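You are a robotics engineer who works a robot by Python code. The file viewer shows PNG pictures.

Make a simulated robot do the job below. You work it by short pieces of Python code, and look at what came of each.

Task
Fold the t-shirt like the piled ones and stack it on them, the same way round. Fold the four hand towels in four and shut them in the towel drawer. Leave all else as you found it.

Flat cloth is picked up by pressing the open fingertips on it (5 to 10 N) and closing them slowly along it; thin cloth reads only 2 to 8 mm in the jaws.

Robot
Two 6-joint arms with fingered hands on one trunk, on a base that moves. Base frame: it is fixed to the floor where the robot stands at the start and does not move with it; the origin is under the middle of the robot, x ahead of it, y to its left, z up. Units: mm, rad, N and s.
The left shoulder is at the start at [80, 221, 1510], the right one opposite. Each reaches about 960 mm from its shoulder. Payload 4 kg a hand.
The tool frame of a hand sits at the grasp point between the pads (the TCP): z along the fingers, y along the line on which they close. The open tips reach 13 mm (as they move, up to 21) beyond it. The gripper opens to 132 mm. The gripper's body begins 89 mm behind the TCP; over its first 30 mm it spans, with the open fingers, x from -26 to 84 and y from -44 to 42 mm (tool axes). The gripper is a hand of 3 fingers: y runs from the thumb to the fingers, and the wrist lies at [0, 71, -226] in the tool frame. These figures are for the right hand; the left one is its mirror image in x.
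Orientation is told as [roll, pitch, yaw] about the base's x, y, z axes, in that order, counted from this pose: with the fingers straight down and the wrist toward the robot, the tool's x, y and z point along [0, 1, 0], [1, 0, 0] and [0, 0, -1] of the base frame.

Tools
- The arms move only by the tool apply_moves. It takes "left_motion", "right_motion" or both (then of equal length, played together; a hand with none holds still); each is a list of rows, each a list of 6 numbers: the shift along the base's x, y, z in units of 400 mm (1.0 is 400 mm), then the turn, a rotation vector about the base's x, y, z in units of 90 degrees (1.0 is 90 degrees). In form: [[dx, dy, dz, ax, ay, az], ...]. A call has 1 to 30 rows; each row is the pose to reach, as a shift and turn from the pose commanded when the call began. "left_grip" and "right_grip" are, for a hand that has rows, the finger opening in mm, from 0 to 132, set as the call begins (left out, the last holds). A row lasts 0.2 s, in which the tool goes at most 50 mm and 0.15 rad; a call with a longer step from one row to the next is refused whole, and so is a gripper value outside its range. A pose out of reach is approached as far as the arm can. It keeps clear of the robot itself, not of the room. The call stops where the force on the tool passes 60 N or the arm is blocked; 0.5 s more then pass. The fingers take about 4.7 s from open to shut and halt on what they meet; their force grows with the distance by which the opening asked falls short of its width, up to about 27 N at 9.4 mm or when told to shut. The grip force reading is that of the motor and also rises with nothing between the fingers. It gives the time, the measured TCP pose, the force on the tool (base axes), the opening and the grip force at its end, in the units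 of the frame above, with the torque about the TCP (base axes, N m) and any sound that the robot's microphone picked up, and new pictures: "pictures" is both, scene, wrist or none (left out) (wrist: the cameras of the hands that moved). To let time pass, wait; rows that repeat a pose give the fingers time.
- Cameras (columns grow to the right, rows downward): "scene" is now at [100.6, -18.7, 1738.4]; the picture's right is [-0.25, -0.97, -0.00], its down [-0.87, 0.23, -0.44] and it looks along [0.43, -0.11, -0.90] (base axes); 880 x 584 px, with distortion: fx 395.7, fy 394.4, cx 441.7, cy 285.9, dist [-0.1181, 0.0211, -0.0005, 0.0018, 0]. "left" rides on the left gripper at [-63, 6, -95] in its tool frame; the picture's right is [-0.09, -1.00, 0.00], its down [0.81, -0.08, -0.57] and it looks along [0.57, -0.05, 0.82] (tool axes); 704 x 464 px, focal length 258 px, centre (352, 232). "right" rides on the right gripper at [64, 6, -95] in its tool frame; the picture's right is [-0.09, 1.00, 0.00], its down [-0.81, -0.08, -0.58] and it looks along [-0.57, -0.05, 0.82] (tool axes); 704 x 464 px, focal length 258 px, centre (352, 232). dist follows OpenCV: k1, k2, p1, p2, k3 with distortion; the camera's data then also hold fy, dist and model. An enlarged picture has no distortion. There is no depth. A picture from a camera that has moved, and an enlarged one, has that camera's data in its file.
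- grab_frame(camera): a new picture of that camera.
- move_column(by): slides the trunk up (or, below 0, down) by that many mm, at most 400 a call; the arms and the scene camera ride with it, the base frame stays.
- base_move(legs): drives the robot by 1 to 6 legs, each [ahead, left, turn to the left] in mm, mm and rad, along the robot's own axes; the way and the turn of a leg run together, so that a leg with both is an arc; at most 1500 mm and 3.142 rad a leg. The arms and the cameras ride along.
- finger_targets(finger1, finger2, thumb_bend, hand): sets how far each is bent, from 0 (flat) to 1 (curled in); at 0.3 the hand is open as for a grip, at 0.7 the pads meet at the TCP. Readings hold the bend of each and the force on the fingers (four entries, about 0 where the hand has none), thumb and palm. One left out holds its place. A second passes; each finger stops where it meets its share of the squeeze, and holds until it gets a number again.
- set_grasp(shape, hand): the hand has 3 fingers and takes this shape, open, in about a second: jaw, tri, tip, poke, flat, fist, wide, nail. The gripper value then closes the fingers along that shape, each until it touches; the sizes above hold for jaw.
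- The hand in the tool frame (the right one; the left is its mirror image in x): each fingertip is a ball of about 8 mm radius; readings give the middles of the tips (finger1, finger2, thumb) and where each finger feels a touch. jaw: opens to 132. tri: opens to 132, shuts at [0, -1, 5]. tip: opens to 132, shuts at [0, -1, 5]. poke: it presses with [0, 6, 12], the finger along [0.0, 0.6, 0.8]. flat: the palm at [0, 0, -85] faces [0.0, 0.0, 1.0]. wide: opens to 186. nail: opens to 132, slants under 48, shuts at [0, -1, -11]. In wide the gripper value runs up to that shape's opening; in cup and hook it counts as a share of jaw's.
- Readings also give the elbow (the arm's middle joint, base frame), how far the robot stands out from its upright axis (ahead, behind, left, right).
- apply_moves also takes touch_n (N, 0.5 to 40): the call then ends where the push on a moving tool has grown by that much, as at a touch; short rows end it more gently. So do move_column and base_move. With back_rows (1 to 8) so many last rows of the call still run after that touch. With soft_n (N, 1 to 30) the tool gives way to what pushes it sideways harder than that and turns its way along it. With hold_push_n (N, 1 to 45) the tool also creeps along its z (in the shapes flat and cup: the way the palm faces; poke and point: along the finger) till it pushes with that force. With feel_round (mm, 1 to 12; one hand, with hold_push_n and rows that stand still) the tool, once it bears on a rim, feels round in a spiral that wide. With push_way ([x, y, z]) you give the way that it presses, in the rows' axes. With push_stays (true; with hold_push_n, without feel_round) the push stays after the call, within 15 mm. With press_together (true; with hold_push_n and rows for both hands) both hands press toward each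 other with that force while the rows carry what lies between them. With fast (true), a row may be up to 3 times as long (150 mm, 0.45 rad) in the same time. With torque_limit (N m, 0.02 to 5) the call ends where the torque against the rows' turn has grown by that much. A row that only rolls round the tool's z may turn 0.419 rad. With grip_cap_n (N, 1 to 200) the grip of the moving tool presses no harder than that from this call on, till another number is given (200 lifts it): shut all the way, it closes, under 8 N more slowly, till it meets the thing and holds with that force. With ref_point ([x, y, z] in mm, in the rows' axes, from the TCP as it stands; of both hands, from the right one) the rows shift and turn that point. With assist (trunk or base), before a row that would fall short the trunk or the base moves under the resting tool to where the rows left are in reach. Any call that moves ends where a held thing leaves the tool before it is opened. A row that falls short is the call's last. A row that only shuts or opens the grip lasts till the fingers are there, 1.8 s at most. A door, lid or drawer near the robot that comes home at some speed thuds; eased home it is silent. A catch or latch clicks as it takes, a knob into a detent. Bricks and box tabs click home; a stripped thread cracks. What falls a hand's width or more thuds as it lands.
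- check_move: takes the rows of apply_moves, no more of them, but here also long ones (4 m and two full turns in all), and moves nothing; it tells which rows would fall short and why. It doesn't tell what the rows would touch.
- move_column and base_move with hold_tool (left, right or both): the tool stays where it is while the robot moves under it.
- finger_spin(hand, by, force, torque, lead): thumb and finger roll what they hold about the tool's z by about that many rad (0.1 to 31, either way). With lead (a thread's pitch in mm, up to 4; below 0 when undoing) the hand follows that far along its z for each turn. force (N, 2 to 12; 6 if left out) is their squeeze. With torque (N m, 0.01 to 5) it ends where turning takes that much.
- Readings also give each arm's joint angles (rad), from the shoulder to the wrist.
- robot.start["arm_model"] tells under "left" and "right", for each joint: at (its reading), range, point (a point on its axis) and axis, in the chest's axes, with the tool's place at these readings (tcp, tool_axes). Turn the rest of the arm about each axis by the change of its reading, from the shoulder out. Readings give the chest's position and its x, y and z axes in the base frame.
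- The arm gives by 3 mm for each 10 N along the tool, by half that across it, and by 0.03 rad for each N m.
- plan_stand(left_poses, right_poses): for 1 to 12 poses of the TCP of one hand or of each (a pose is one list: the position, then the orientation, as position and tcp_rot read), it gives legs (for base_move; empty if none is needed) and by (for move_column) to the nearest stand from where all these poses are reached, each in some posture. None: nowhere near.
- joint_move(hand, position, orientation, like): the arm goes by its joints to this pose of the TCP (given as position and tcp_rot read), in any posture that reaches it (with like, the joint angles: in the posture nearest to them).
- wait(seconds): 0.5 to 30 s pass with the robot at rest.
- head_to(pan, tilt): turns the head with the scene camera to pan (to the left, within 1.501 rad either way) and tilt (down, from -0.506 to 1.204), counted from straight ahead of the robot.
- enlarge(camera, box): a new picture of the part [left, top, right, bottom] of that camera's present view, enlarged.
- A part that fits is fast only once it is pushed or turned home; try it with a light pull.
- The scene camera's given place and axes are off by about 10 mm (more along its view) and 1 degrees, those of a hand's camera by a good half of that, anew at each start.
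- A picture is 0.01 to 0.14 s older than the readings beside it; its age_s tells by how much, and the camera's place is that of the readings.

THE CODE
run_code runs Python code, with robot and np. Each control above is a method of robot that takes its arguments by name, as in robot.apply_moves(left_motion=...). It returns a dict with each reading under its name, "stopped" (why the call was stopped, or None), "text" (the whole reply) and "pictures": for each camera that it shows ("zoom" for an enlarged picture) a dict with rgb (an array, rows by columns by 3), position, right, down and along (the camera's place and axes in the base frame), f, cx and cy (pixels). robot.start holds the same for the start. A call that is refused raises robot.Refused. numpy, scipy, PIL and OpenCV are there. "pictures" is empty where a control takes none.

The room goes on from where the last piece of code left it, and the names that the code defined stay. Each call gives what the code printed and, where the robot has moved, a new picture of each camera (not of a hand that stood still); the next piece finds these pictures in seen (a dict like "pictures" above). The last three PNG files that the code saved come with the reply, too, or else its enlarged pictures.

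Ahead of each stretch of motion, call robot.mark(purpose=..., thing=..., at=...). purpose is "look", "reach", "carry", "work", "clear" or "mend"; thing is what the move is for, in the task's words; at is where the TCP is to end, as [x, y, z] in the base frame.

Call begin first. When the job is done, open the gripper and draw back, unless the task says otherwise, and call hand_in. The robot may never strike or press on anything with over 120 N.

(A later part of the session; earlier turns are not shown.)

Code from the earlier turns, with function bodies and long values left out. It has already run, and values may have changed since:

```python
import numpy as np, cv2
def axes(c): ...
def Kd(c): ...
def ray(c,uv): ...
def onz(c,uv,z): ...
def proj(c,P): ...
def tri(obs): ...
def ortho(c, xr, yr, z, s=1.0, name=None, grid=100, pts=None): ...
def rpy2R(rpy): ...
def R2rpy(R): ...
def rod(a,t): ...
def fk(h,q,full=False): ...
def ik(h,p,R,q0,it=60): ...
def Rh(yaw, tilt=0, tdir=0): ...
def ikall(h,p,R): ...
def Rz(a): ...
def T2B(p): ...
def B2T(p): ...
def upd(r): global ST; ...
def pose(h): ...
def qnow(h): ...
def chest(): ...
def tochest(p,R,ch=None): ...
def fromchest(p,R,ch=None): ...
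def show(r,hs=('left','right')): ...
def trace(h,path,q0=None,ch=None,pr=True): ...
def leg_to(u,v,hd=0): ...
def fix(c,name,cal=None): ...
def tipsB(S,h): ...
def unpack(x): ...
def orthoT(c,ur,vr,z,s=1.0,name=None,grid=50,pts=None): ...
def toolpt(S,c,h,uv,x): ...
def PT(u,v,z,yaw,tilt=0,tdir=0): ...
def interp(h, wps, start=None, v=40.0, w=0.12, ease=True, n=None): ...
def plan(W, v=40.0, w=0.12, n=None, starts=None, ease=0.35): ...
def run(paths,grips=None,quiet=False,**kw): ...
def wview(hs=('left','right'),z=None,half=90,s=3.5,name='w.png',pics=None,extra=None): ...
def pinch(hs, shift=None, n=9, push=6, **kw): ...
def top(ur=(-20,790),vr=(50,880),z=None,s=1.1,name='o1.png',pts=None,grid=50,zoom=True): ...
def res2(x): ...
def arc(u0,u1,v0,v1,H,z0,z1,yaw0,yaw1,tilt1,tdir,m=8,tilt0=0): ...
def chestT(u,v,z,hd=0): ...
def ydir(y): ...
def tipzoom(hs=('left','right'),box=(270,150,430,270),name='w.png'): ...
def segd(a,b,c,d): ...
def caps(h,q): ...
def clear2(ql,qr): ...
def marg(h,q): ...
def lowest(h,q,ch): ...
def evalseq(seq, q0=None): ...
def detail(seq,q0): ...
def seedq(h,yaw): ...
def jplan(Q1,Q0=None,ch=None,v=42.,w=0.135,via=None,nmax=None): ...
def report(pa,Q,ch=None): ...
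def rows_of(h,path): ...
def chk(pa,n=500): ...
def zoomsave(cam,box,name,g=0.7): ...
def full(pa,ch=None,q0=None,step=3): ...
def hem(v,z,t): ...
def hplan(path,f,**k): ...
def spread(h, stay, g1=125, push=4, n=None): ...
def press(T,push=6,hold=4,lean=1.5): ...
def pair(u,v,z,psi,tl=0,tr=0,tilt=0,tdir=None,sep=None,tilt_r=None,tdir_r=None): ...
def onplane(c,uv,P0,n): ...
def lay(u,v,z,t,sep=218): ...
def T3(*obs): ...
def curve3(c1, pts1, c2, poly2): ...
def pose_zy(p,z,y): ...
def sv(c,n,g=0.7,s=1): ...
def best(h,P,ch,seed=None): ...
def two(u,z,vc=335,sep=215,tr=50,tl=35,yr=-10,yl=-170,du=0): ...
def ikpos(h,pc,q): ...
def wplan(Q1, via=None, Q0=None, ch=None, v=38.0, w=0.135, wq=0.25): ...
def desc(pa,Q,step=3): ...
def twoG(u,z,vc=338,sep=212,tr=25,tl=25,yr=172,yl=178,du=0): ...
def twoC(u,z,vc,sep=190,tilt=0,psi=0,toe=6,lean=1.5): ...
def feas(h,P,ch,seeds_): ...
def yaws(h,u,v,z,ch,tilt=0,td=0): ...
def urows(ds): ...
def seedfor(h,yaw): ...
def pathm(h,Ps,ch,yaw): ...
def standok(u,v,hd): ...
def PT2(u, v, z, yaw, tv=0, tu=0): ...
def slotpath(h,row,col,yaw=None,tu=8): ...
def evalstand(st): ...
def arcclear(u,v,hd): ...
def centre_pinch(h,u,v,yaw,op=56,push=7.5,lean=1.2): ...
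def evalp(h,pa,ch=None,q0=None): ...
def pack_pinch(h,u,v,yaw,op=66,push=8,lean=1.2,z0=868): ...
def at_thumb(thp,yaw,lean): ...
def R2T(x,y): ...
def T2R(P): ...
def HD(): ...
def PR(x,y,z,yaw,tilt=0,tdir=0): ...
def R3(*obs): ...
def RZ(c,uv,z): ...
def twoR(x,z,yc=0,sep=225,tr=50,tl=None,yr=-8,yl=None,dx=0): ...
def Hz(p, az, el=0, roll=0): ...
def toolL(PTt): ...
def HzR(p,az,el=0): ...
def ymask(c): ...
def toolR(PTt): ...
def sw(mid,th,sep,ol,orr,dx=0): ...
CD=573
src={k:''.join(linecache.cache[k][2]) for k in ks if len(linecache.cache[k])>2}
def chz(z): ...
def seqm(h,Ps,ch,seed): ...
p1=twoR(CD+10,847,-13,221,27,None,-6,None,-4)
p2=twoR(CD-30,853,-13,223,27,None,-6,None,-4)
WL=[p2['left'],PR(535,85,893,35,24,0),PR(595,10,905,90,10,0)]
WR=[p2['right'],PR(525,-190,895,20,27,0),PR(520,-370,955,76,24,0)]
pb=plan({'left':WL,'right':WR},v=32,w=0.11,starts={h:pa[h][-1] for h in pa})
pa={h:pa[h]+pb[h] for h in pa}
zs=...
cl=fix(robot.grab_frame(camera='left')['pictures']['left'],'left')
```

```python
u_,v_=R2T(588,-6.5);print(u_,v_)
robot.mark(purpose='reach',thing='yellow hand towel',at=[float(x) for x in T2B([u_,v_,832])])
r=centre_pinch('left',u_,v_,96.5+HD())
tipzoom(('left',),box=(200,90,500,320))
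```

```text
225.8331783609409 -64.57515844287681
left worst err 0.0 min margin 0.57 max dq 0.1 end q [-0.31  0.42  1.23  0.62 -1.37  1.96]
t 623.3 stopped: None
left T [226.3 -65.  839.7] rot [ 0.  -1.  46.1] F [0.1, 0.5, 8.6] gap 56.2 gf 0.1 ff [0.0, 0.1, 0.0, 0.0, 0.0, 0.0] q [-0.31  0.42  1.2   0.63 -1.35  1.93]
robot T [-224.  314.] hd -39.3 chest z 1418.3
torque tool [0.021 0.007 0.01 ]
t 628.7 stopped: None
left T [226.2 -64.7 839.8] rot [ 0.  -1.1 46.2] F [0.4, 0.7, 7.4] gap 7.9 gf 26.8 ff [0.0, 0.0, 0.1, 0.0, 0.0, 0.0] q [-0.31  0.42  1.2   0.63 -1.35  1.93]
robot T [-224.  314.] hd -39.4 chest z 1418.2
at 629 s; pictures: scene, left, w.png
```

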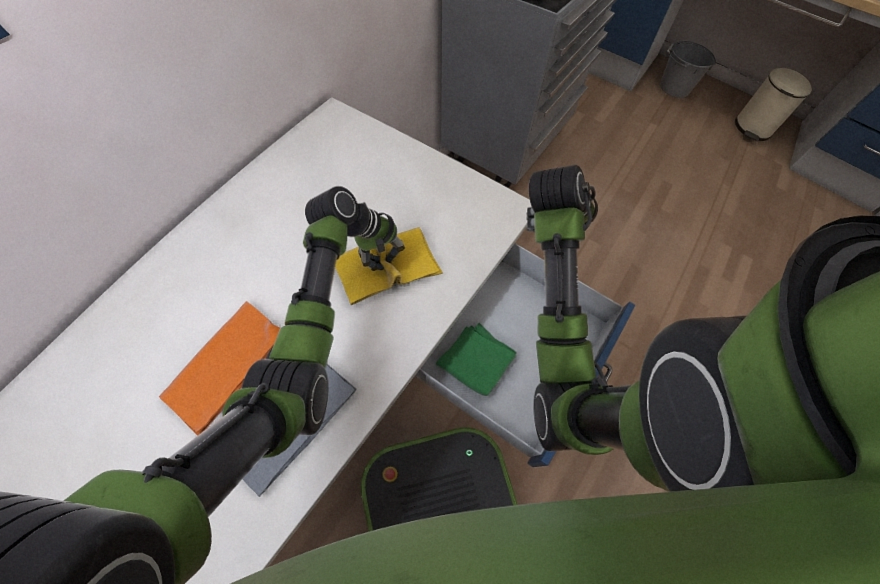

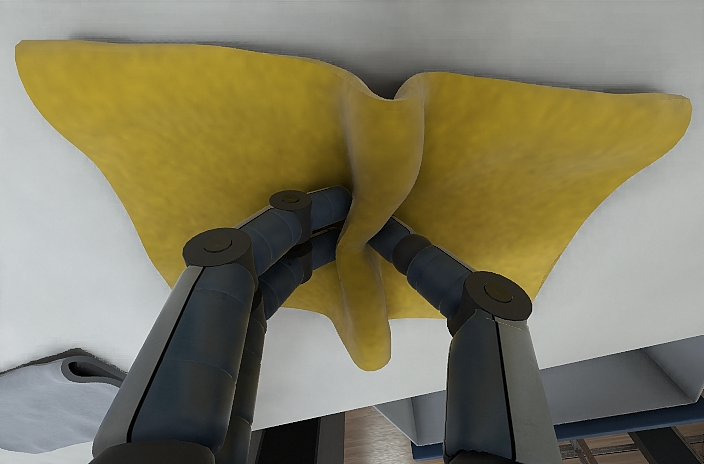

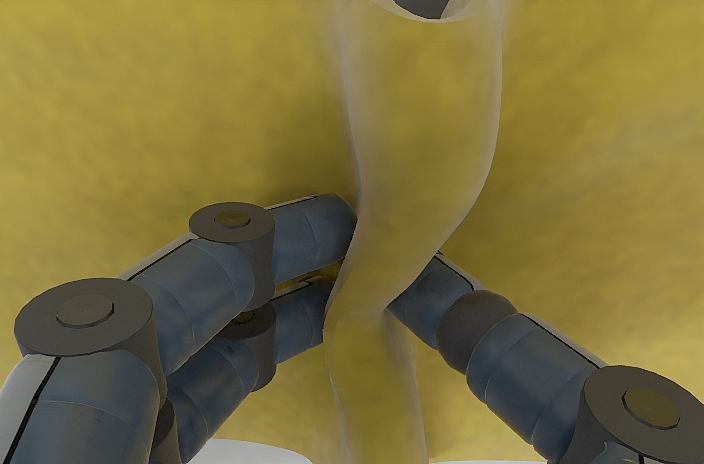

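```python
zs=zoomsave('scene',(330,215,450,310),'b.png')
cr=robot.grab_frame(camera='right')['pictures']['right'];sv(cr,'a.png')
```

```text
at 629 s; pictures: b.png, a.png
```

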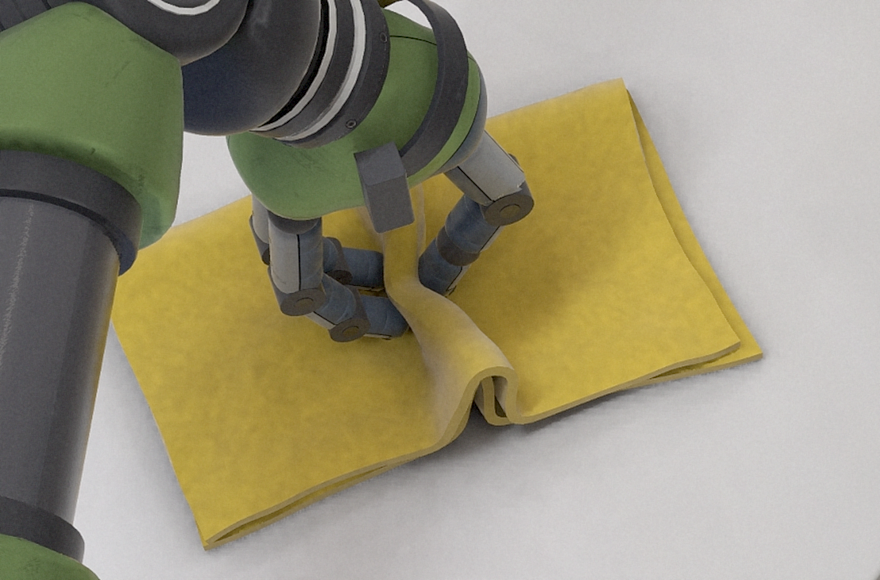

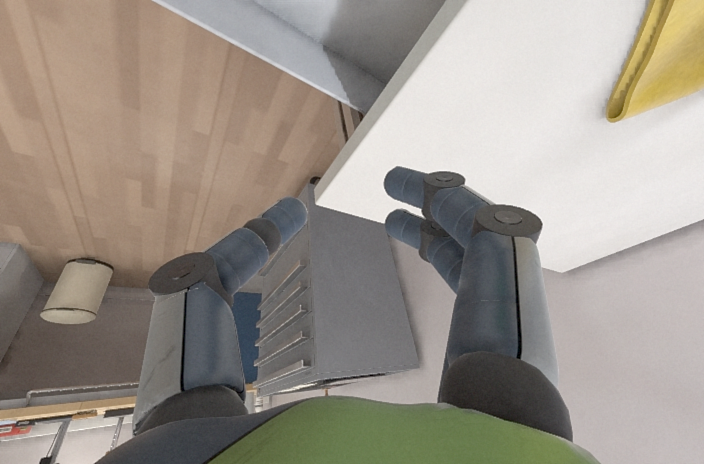

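```python
Wp=[PT2(226,-65,900,57,0,0),PT2(220,-85,975,64,-2,6),PT2(200,-190,995,82,-10,9),PT2(188,-270,985,90,-20,6)]
pa=plan({'left':Wp},v=30,w=0.1);Q=evalp('left',pa)
if min(marg('left',q) for q in Q)>0.08 and chk(pa):
    robot.mark(purpose='work',thing='yellow hand towel: second fold',at=[float(x) for x in Wp[-1][0]])
    r=run(pa)
    cr=robot.grab_frame(camera='right')['pictures']['right'];sv(cr,'a.png')
    zs=zoomsave('scene',(390,150,520,260),'b.png')
```

```text
left worst err 0.0 min margin 0.34 max dq 0.1 end q [-0.55  0.64  1.14  0.32 -0.76  2.66]
marg [0.63, 0.53, 0.5, 0.58, 0.54, 0.42, 0.36]
arm [272. 255. 225. 200. 171. 151. 145.] trunk [54. 54. 54. 54. 54. 54. 54.] low [977, 1019, 1036, 1039, 1052, 1066, 1069]
t 632.1 stopped: None
left T [ 187.7 -270.1  981.8] rot [-6.1 19.6 78.1] F [1.1, -0.1, -1.6] gap 7.6 gf 26.9 ff [0.0, 0.1, 0.0, 0.0, 0.0, 0.1] q [-0.56  0.63  1.15  0.32 -0.77  2.67]
robot T [-224.  314.] hd -39.4 chest z 1418.2
at 632 s; pictures: scene, left, a.png, b.png
```

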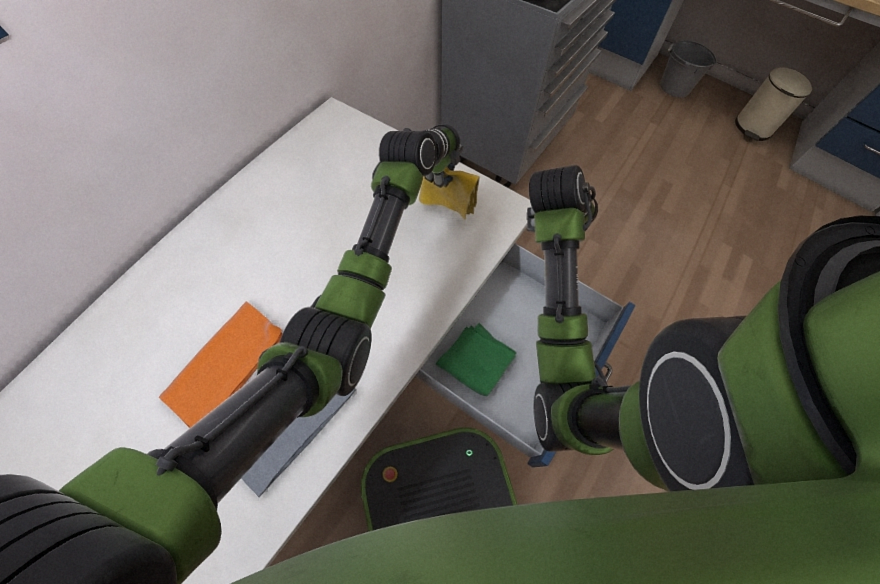

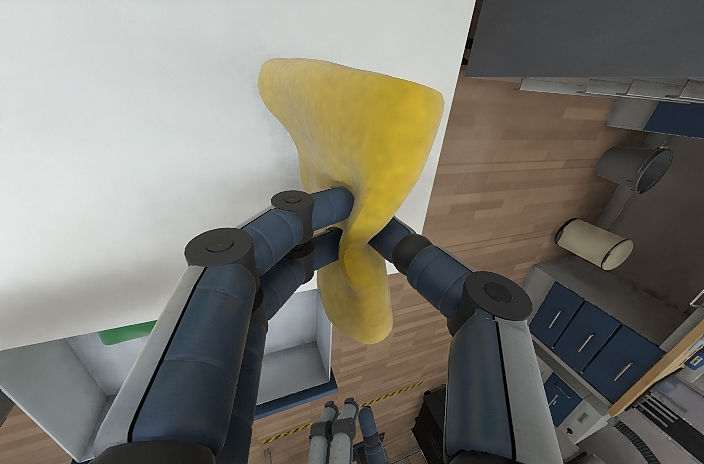

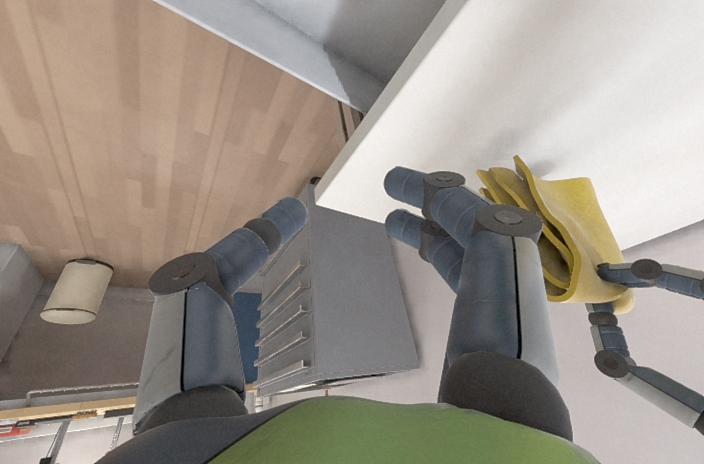

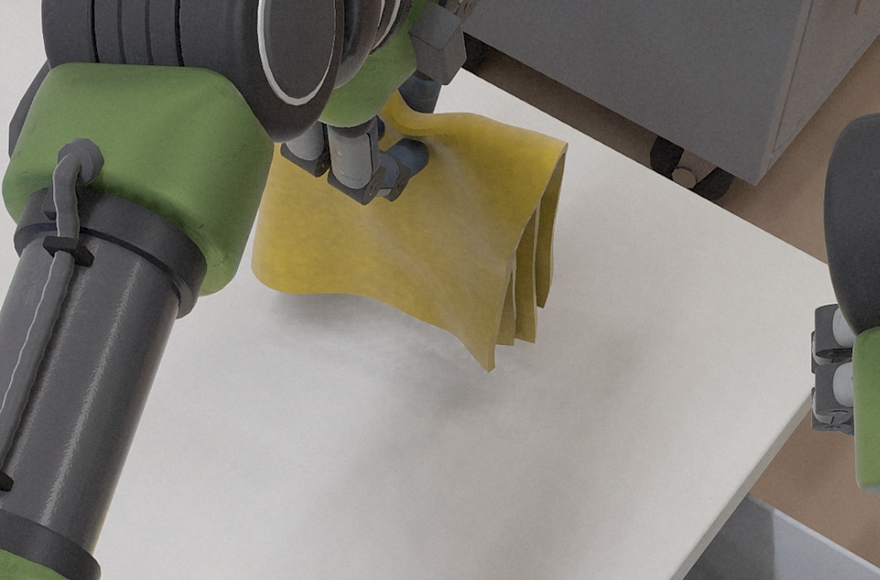

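```python
Wp=[PT2(188,-272,955,90,-32,3),PT2(188,-203,908,90,-36,2),PT2(188,-128,872,90,-32,1),PT2(188,5,860,90,-29,0)]
pa=plan({'left':Wp},v=32,w=0.1);Q=evalp('left',pa)
if min(marg('left',q) for q in Q)>0.08 and chk(pa):
    robot.mark(purpose='work',thing='yellow hand towel: second fold',at=[float(x) for x in Wp[-1][0]])
    r=run(pa)
    cr=robot.grab_frame(camera='right')['pictures']['right'];sv(cr,'a.png')
    zs=zoomsave('scene',(320,220,460,340),'b.png')
```

```text
left worst err 0.0 min margin 0.39 max dq 0.16 end q [-0.2  -0.12  1.75  0.98 -0.79  2.05]
marg [0.39, 0.34, 0.3, 0.33, 0.4, 0.48, 0.56]
arm [148. 164. 180. 209. 243. 279. 304.] trunk [54. 54. 54. 54. 51. 31. 16.] low [1059, 1034, 1000, 967, 951, 946, 945]
t 636.6 stopped: None
left T [187.8   5.8 860.3] rot [ 0.3 29.5 79.5] F [0.9, -1.2, -1.9] gap 7.7 gf 27.4 ff [0.0, 0.0, 0.0, 0.0, 0.1, 0.1] q [-0.19 -0.13  1.75  0.99 -0.79  2.04]
robot T [-224.  314.] hd -39.4 chest z 1418.2
at 637 s; pictures: scene, left, a.png, b.png
```

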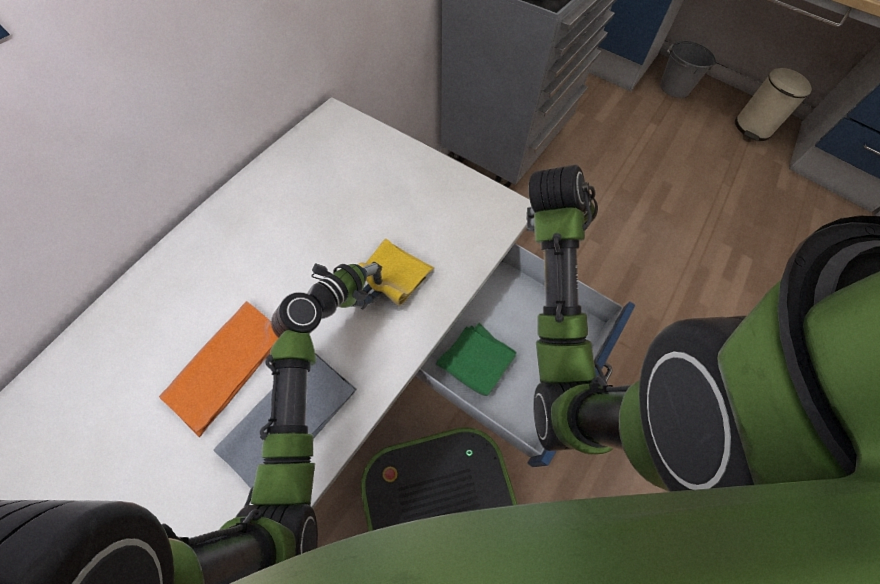

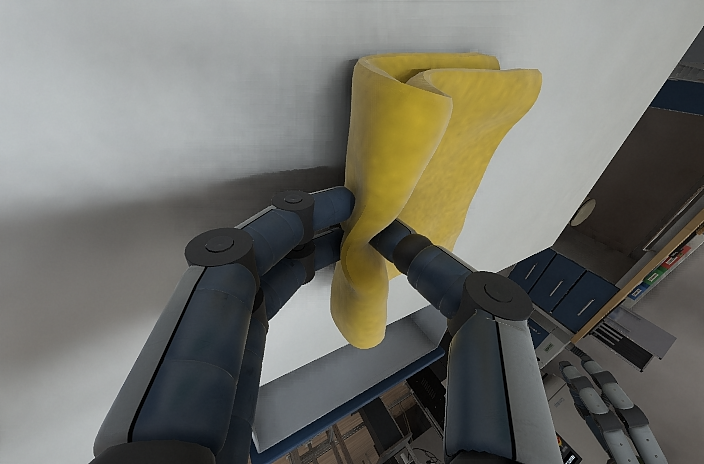

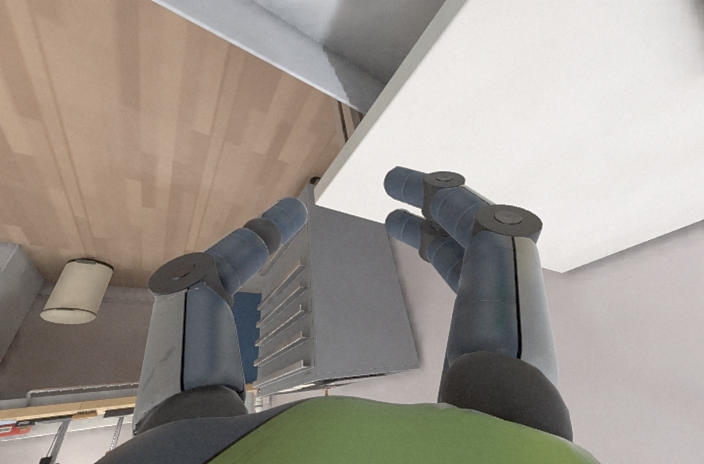

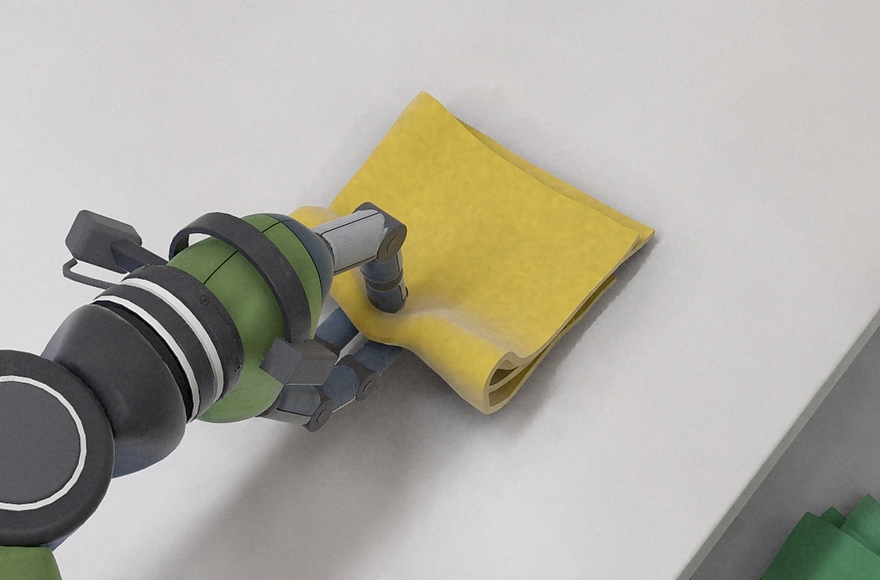

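```python
pa=plan({'left':[PT2(188,11,858,90,-29,0)]},n=4);pa['right']=[pose('right')]*4
WL=[PT2(190,47,864,90,-28,0),PT2(208,65,918,90,-20,3),PT2(290,210,945,90,-8,6),PT2(352,332,918,90,0,6)]
WR=[PT(-45,-295,956,39,24,-36),PT(0,-260,958,47,21,-30),PT2(105,-150,950,70,-4,12),PT2(180,-62,930,86,-2,5)]
pb=plan({'left':WL,'right':WR},v=30,w=0.1,starts={h:pa[h][-1] for h in pa})
pa={h:pa[h]+pb[h] for h in pa};qq=full(pa);print(len(pa['left']))
if chk(pa):
    robot.mark(purpose='clear',thing='yellow hand towel',at=[float(x) for x in WL[-1][0]])
    r=run(pa,{'left':66,'right':66})
    cr=fix(robot.grab_frame(camera='right')['pictures']['right'],'right')
    orthoT(cr,(70,320),(-190,70),838,3.0,'o1.png',50,None)
    zs=zoomsave('scene',(320,220,460,340),'b.png')
```

```text
left worst err 0.0 min margin 0.27 max dq 0.12 end q [ 0.59 -0.03  2.01  0.69 -1.74  1.84]
right worst err 0.1 min margin 0.28 max dq 0.06 end q [-0.52  0.29  1.63 -0.72 -1.7  -1.82]
clear [310. 311. 311. 266. 264. 267. 270.] trunk -3.0
21
t 642.3 stopped: None
left T [352.8 331.8 917.4] rot [-6.  -0.1 79. ] F [-0.4, 0.1, 0.1] gap 66.2 gf 0.1 ff [0.1, 0.0, 0.1, 0.0, 0.0, 0.1] q [ 0.59 -0.04  2.01  0.7  -1.74  1.83]
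right T [180.1 -62.  929.6] rot [-5.4  1.4 75.3] F [0.4, 0.1, -0.6] gap 65.1 gf 0.1 ff [0.0, 0.0, 0.0, 0.1, 0.1, 0.0] q [-0.52  0.28  1.65 -0.72 -1.7  -1.82]
robot T [-224.  314.] hd -39.4 chest z 1418.2
at 642 s; pictures: scene, right, left, o1.png, b.png
```

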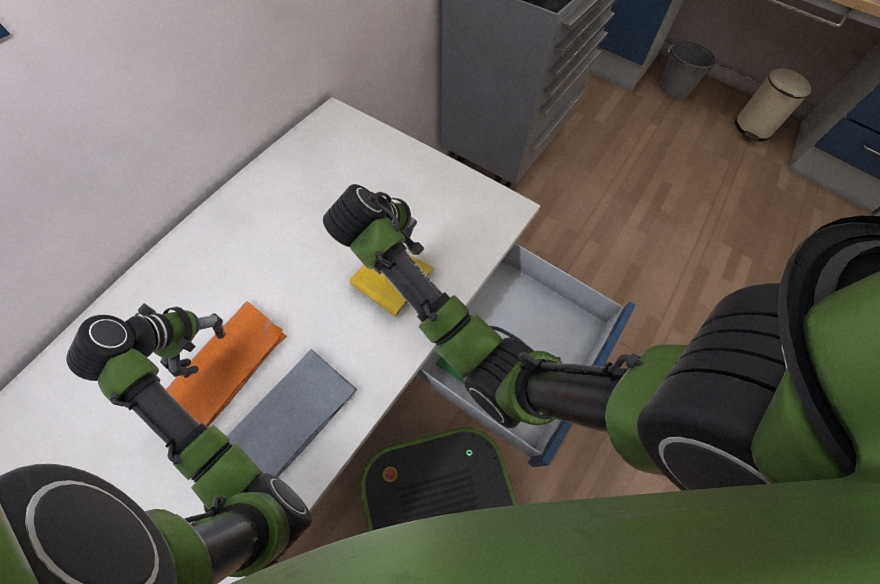

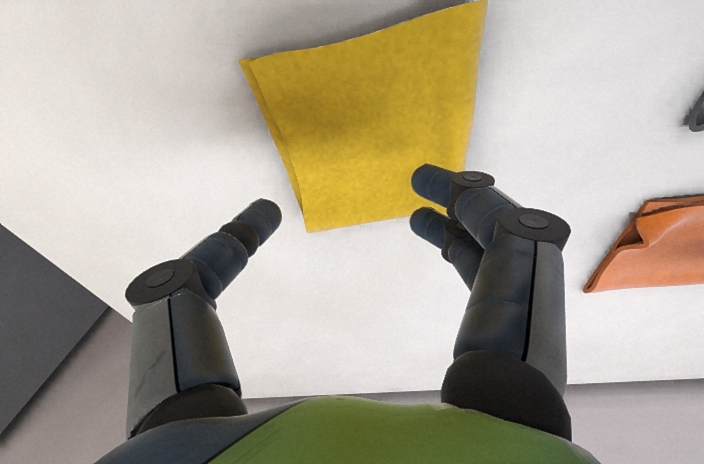

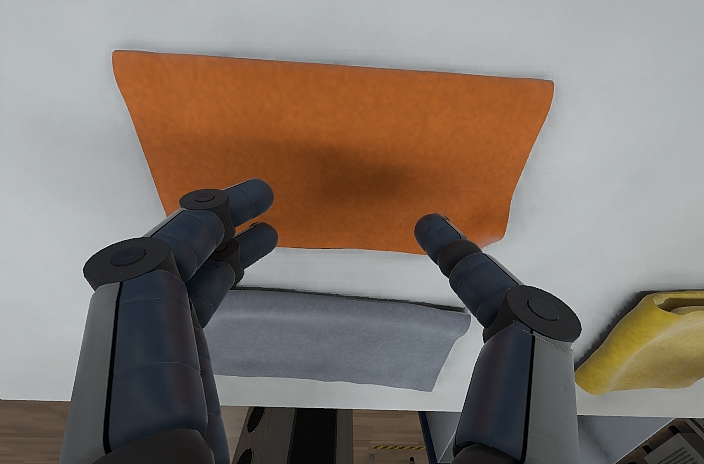

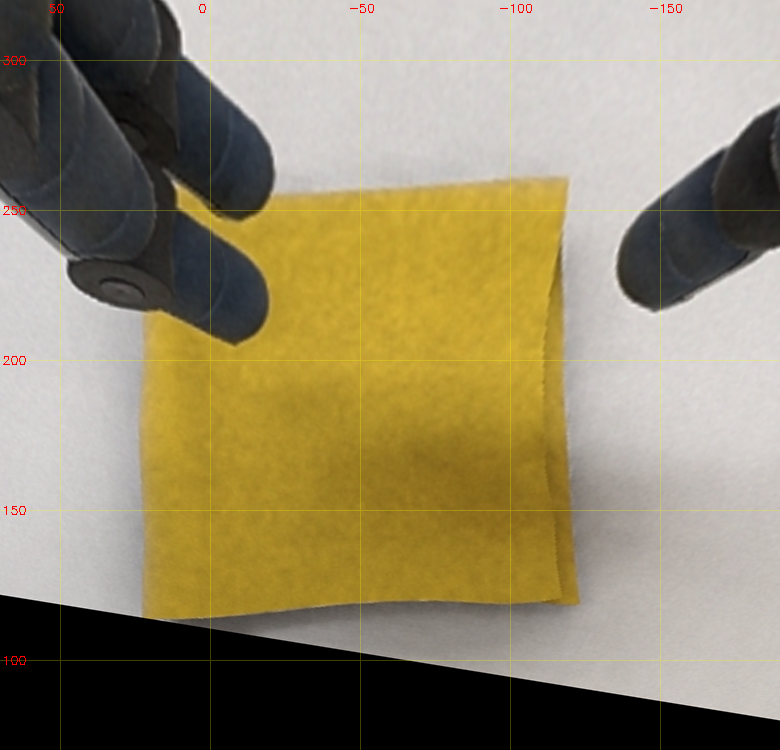

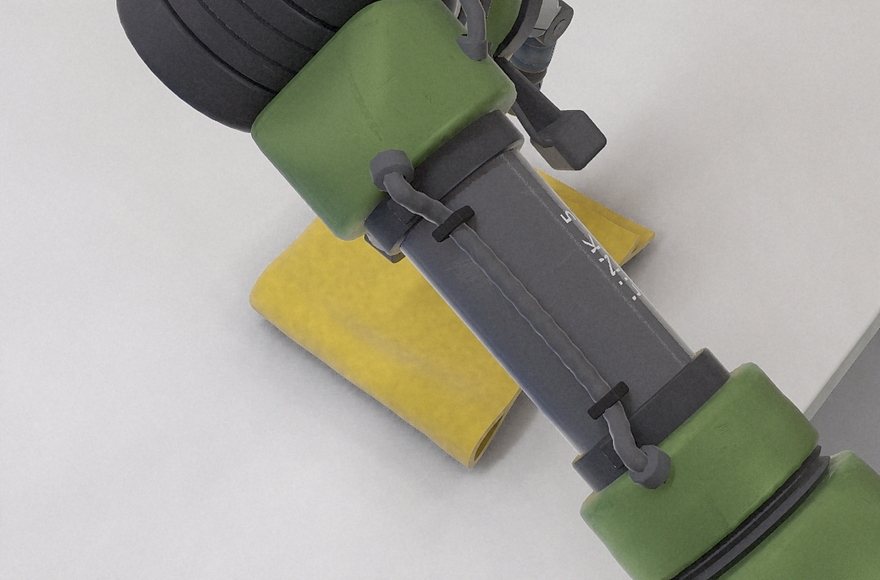

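```python
robot.mark(purpose='reach',thing='yellow hand towel, folded',at=[float(x) for x in T2B([190,-47,848])])
r=pack_pinch('right',190,-47,90)
zr=zoomsave('right',(150,0,550,340),'b.png')
zl=zoomsave('left',(540,250,704,420),'a.png')
```

```text
right worst err 0.0 min margin 0.34 max dq 0.09 end q [-0.53  0.33  1.41 -0.67 -1.6  -1.8 ]
t 645.1 stopped: None
right T [190.2 -46.7 845.5] rot [ 0.  -1.  79.5] F [-0.8, -0.9, 7.7] gap 65.2 gf 0.0 ff [0.1, 0.0, 0.1, 0.0, 0.0, 0.1] q [-0.54  0.33  1.35 -0.67 -1.55 -1.76]
robot T [-224.  314.] hd -39.4 chest z 1418.3
torque tool [-0.109  0.071  0.001]
t 650.5 stopped: None
right T [190.7 -47.  844.7] rot [ 0.  -1.1 79.6] F [0.2, 0.1, 7.8] gap 22.0 gf 27.2 ff [0.1, 0.1, 0.1, 0.1, 0.0, 0.0] q [-0.53  0.33  1.35 -0.67 -1.55 -1.76]
robot T [-224.  314.] hd -39.4 chest z 1418.2
at 651 s; pictures: scene, right, b.png, a.png
```

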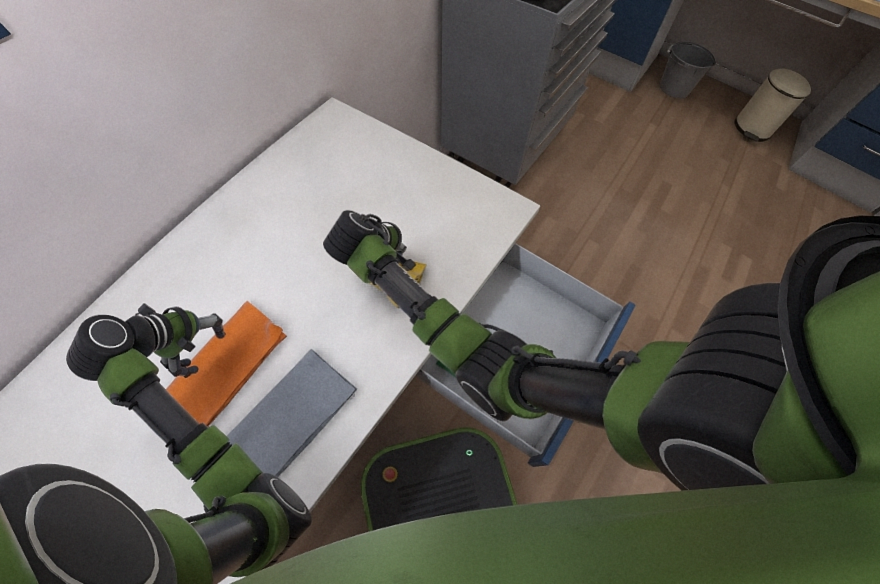

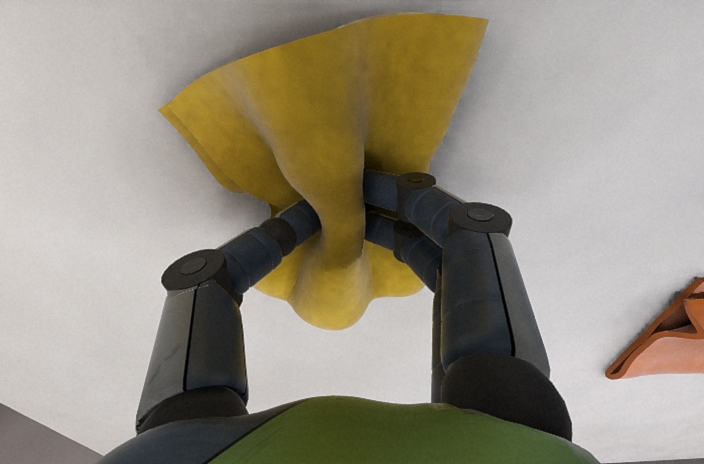

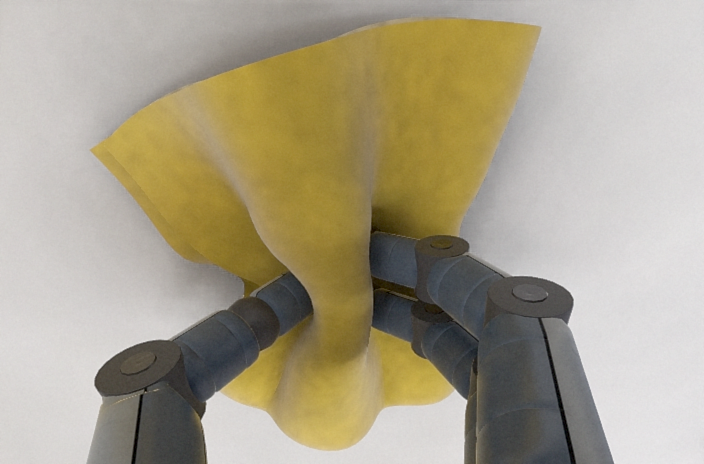

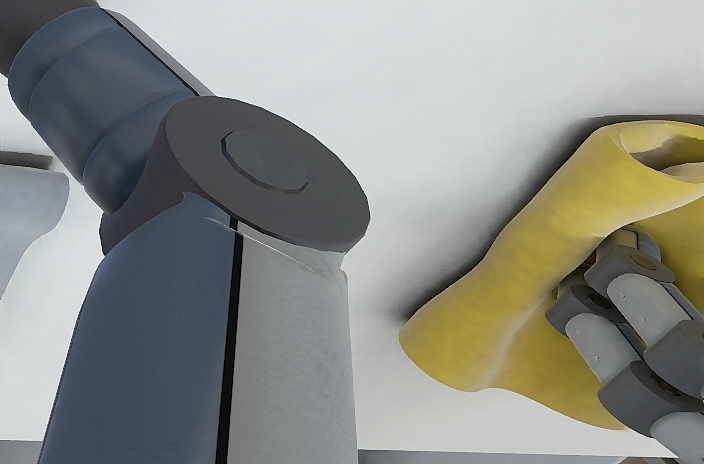

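```python
Wp=[PT2(190,-47,878,90,0,0),PT2(165,-62,925,90,0,5),PT2(20,-175,935,90,0,11),PT2(-90,-226,900,90,0,11)]
pa=plan({'right':Wp},v=30,w=0.1);Q=evalp('right',pa)
if chk(pa):
    robot.mark(purpose='carry',thing='yellow hand towel into the drawer',at=[float(x) for x in T2B([-68,-226,697])])
    r=run(pa)
    zs=zoomsave('scene',(420,220,620,400),'a.png')
```

```text
right worst err 0.0 min margin 0.34 max dq 0.12 end q [ 0.29 -0.18  2.09 -0.26 -1.24 -2.48]
marg [0.42, 0.35, 0.36, 0.41, 0.49, 0.49, 0.47, 0.47]
arm [248. 266. 290. 312. 334. 338. 338. 338.] trunk [36. 36. 36. 36. 35. 22.  8. -5.] low [983, 1011, 1004, 995, 990, 987, 987, 988]
t 654.2 stopped: None
right T [ -91.  -226.6  895.9] rot [-10.7  -0.3  79.5] F [0.7, 0.0, -0.9] gap 21.3 gf 27.4 ff [0.1, 0.1, 0.1, 0.0, 0.1, 0.1] q [ 0.29 -0.18  2.09 -0.26 -1.24 -2.48]
robot T [-224.  314.] hd -39.3 chest z 1418.2
at 654 s; pictures: scene, right, a.png
```

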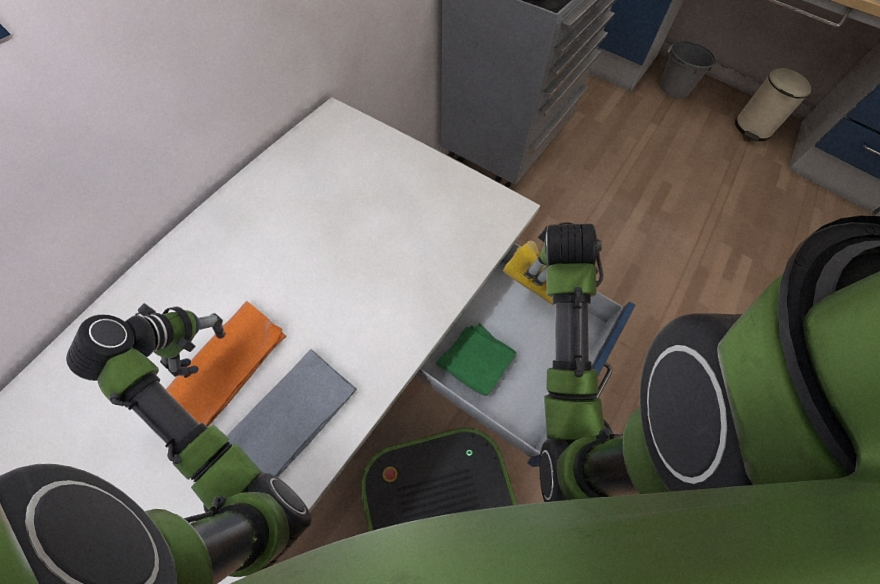

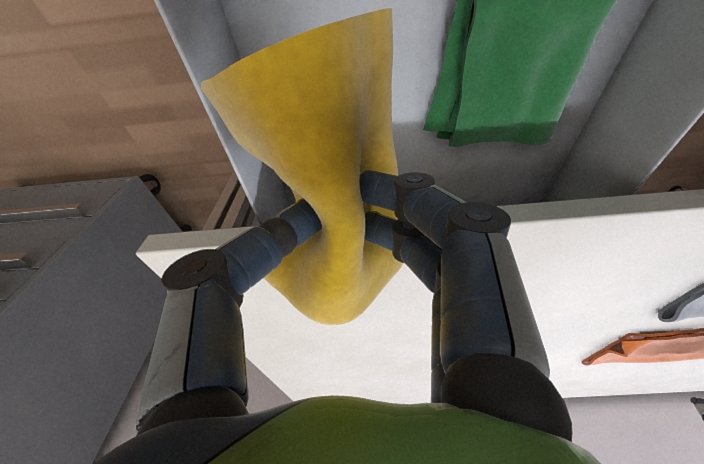

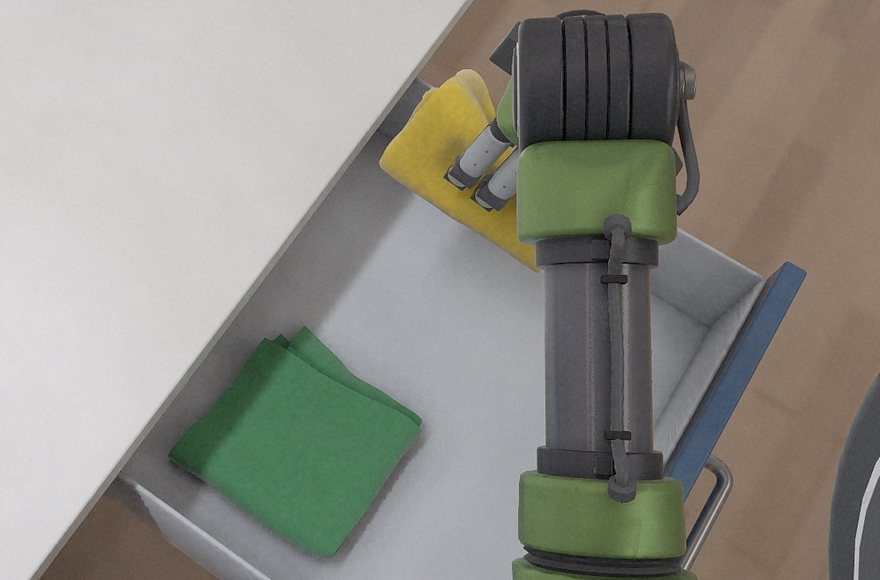

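```python
Wp=[PT2(-92,-226,830,90,0,6),PT2(-80,-228,755,90,0,-3),PT2(-70,-226,712,90,-2,-5)]
pa=plan({'right':Wp},v=22,w=0.1);Q=evalp('right',pa)
if chk(pa):
    r=run(pa,touch_n=None) if False else run(pa)
    zs=zoomsave('scene',(450,240,590,370),'a.png')
```

```text
right worst err 0.0 min margin 0.52 max dq 0.08 end q [ 0.08 -0.03  1.39 -0.69 -0.98 -2.08]
marg [0.52, 0.58, 0.64, 0.72, 0.82, 0.78]
arm [338. 338. 338. 338. 338. 338.] trunk [-11. -11.  -5.  10.  22.  30.] low [983, 970, 933, 894, 858, 830]
t 657.2 stopped: None
right T [ -69.8 -225.9  712.6] rot [ 4.7  2.  79.4] F [0.7, -0.7, -0.6] gap 21.2 gf 26.8 ff [0.0, 0.0, 0.0, 0.0, 0.1, 0.0] q [ 0.08 -0.04  1.4  -0.69 -0.98 -2.08]
robot T [-224.  314.] hd -39.4 chest z 1418.2
at 657 s; pictures: scene, right, a.png
```

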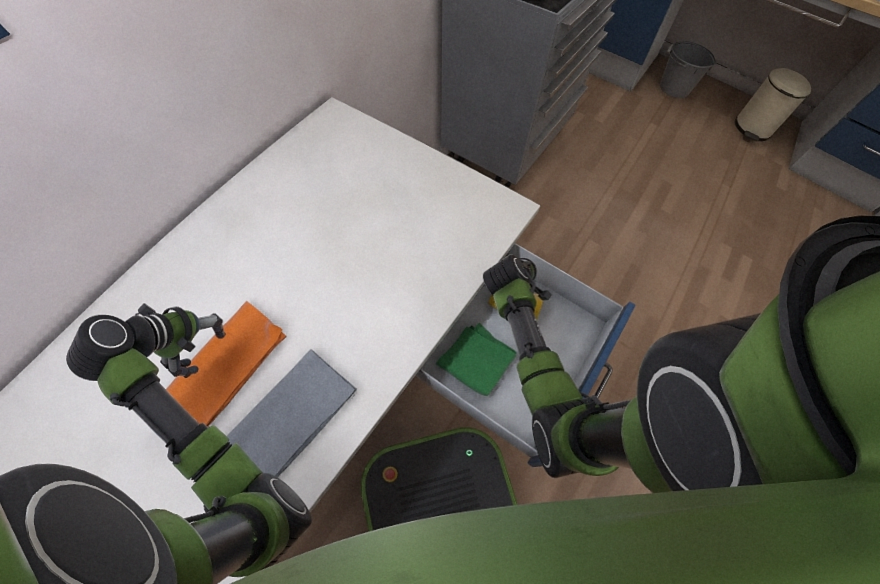

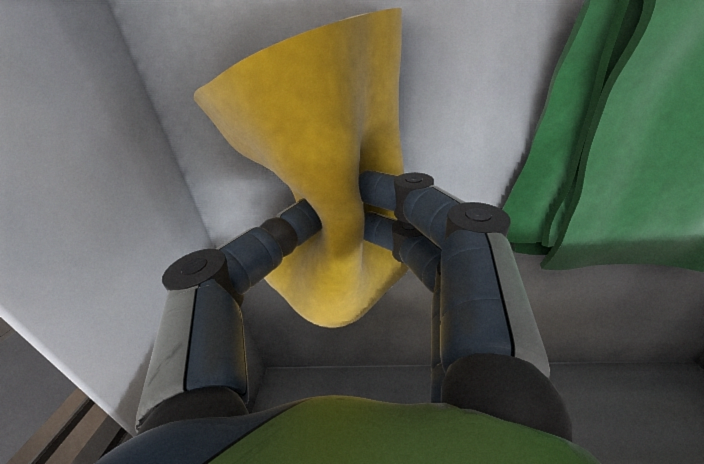

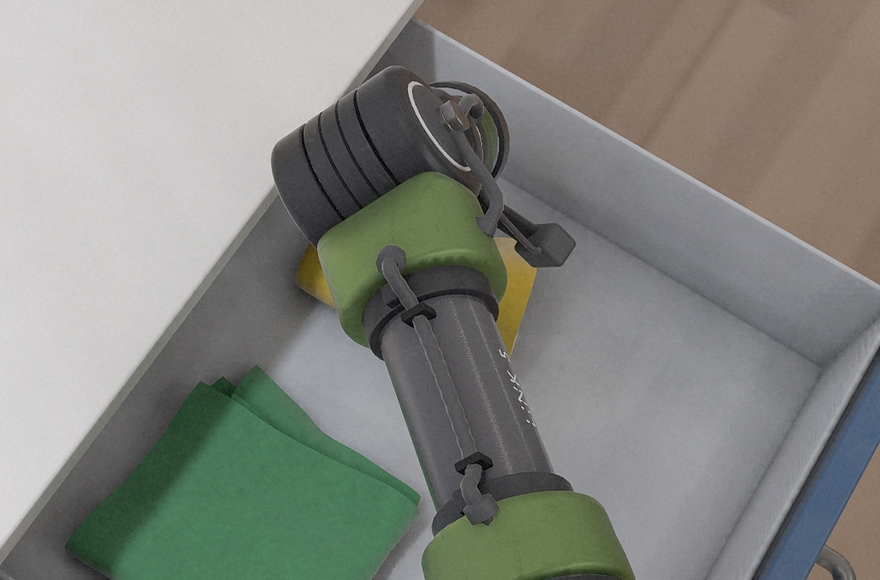

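```python
pa=plan({'right':[PT2(-68,-225,697,90,0,-1)]},n=7);pa['right']+=[pa['right'][-1]]*2
r=run(pa,{'right':70},quiet=True)
sv(robot.grab_frame(camera='right')['pictures']['right'],'b.png')
Wp=[PT2(-71,-225,745,90,0,0),PT2(-72,-250,840,86,-3,3),PT2(-50,-330,925,70,-12,8)]
robot.mark(purpose='clear',thing='yellow hand towel',at=[float(x) for x in Wp[-1][0]])
pa=plan({'right':Wp},v=32);Q=evalp('right',pa)
r=run(pa)
zs=zoomsave('scene',(420,240,600,400),'a.png')
```

```text
right worst err 0.0 min margin 0.69 max dq 0.1 end q [ 0.21  0.08  1.85 -0.62 -1.31 -2.08]
marg [0.74, 0.78, 0.73, 0.69, 0.7]
arm [338. 338. 338. 338. 338.] trunk [24. 12. 13. 27. 36.] low [836, 888, 947, 979, 991]
t 661.9 stopped: None
right T [ -50.5 -330.   924.9] rot [-11.9   8.8  58.7] F [0.6, 0.5, -0.4] gap 70.0 gf 0.0 ff [0.0, 0.0, 0.1, 0.1, 0.0, 0.0] q [ 0.21  0.07  1.86 -0.62 -1.31 -2.08]
robot T [-224.  314.] hd -39.4 chest z 1418.2
at 662 s; pictures: scene, right, b.png, a.png
```

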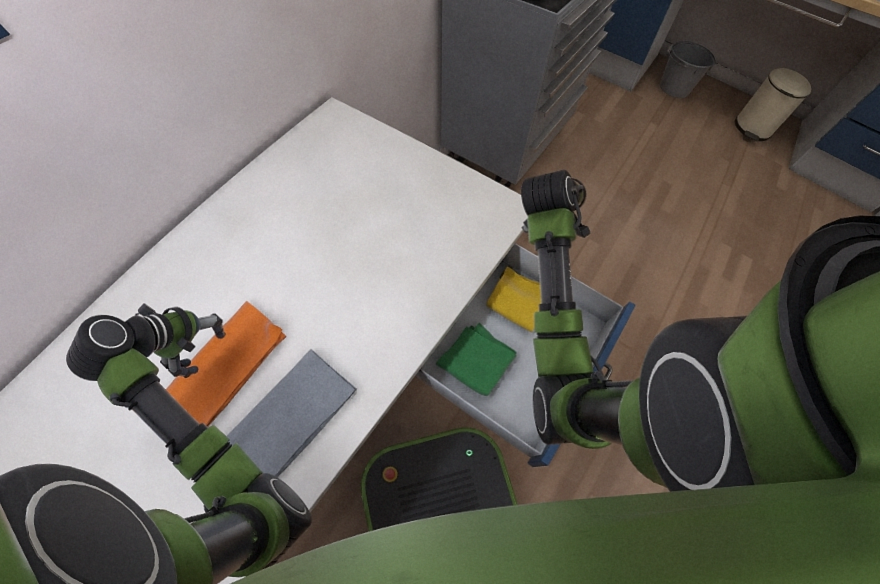

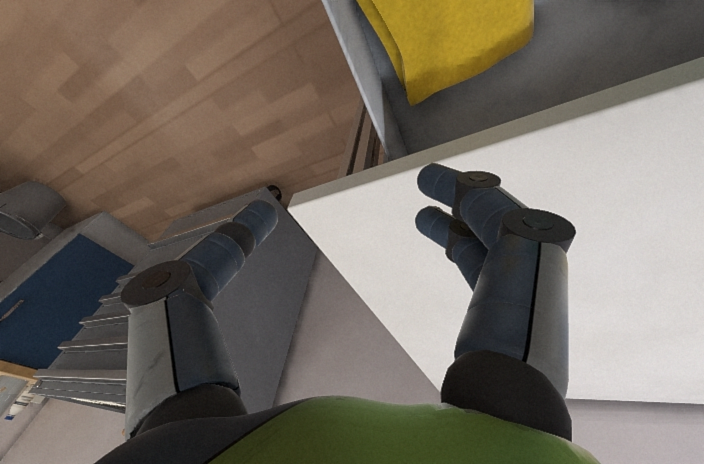

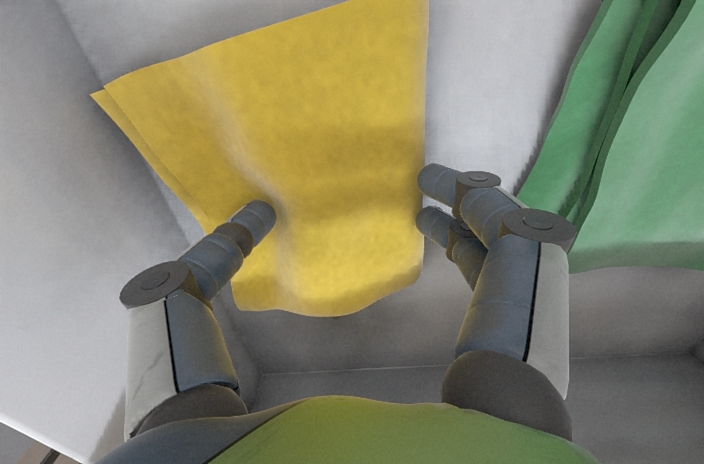

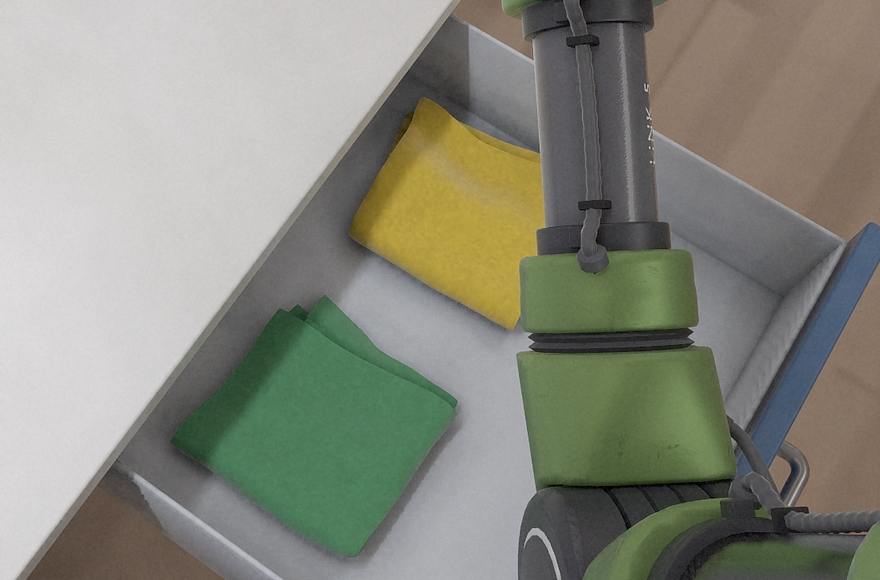

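```python
orthoT(zs,(-220,60),(-360,80),680,2.0,'o1.png',50,None)
zr=zoomsave('right',(330,0,570,130),'b.png')
cl=fix(robot.grab_frame(camera='left')['pictures']['left'],'left')
print([B2T(onz(cl,np.array(p,float),z))[0].round().tolist() for p,z in [((113,53),830),((553,83),830),((340,66),830),((166,213),828),((504,237),828),((350,249),828),((135,130),828),((523,170),828)]])
zs2=zoomsave('scene',(150,280,330,450),'a.png')
```

```text
[[416.0, 479.0, 830.0], [423.0, 204.0, 830.0], [421.0, 342.0, 830.0], [309.0, 476.0, 828.0], [307.0, 192.0, 828.0], [285.0, 325.0, 828.0], [372.0, 481.0, 828.0], [366.0, 199.0, 828.0]]
at 662 s; pictures: o1.png, b.png, a.png
```

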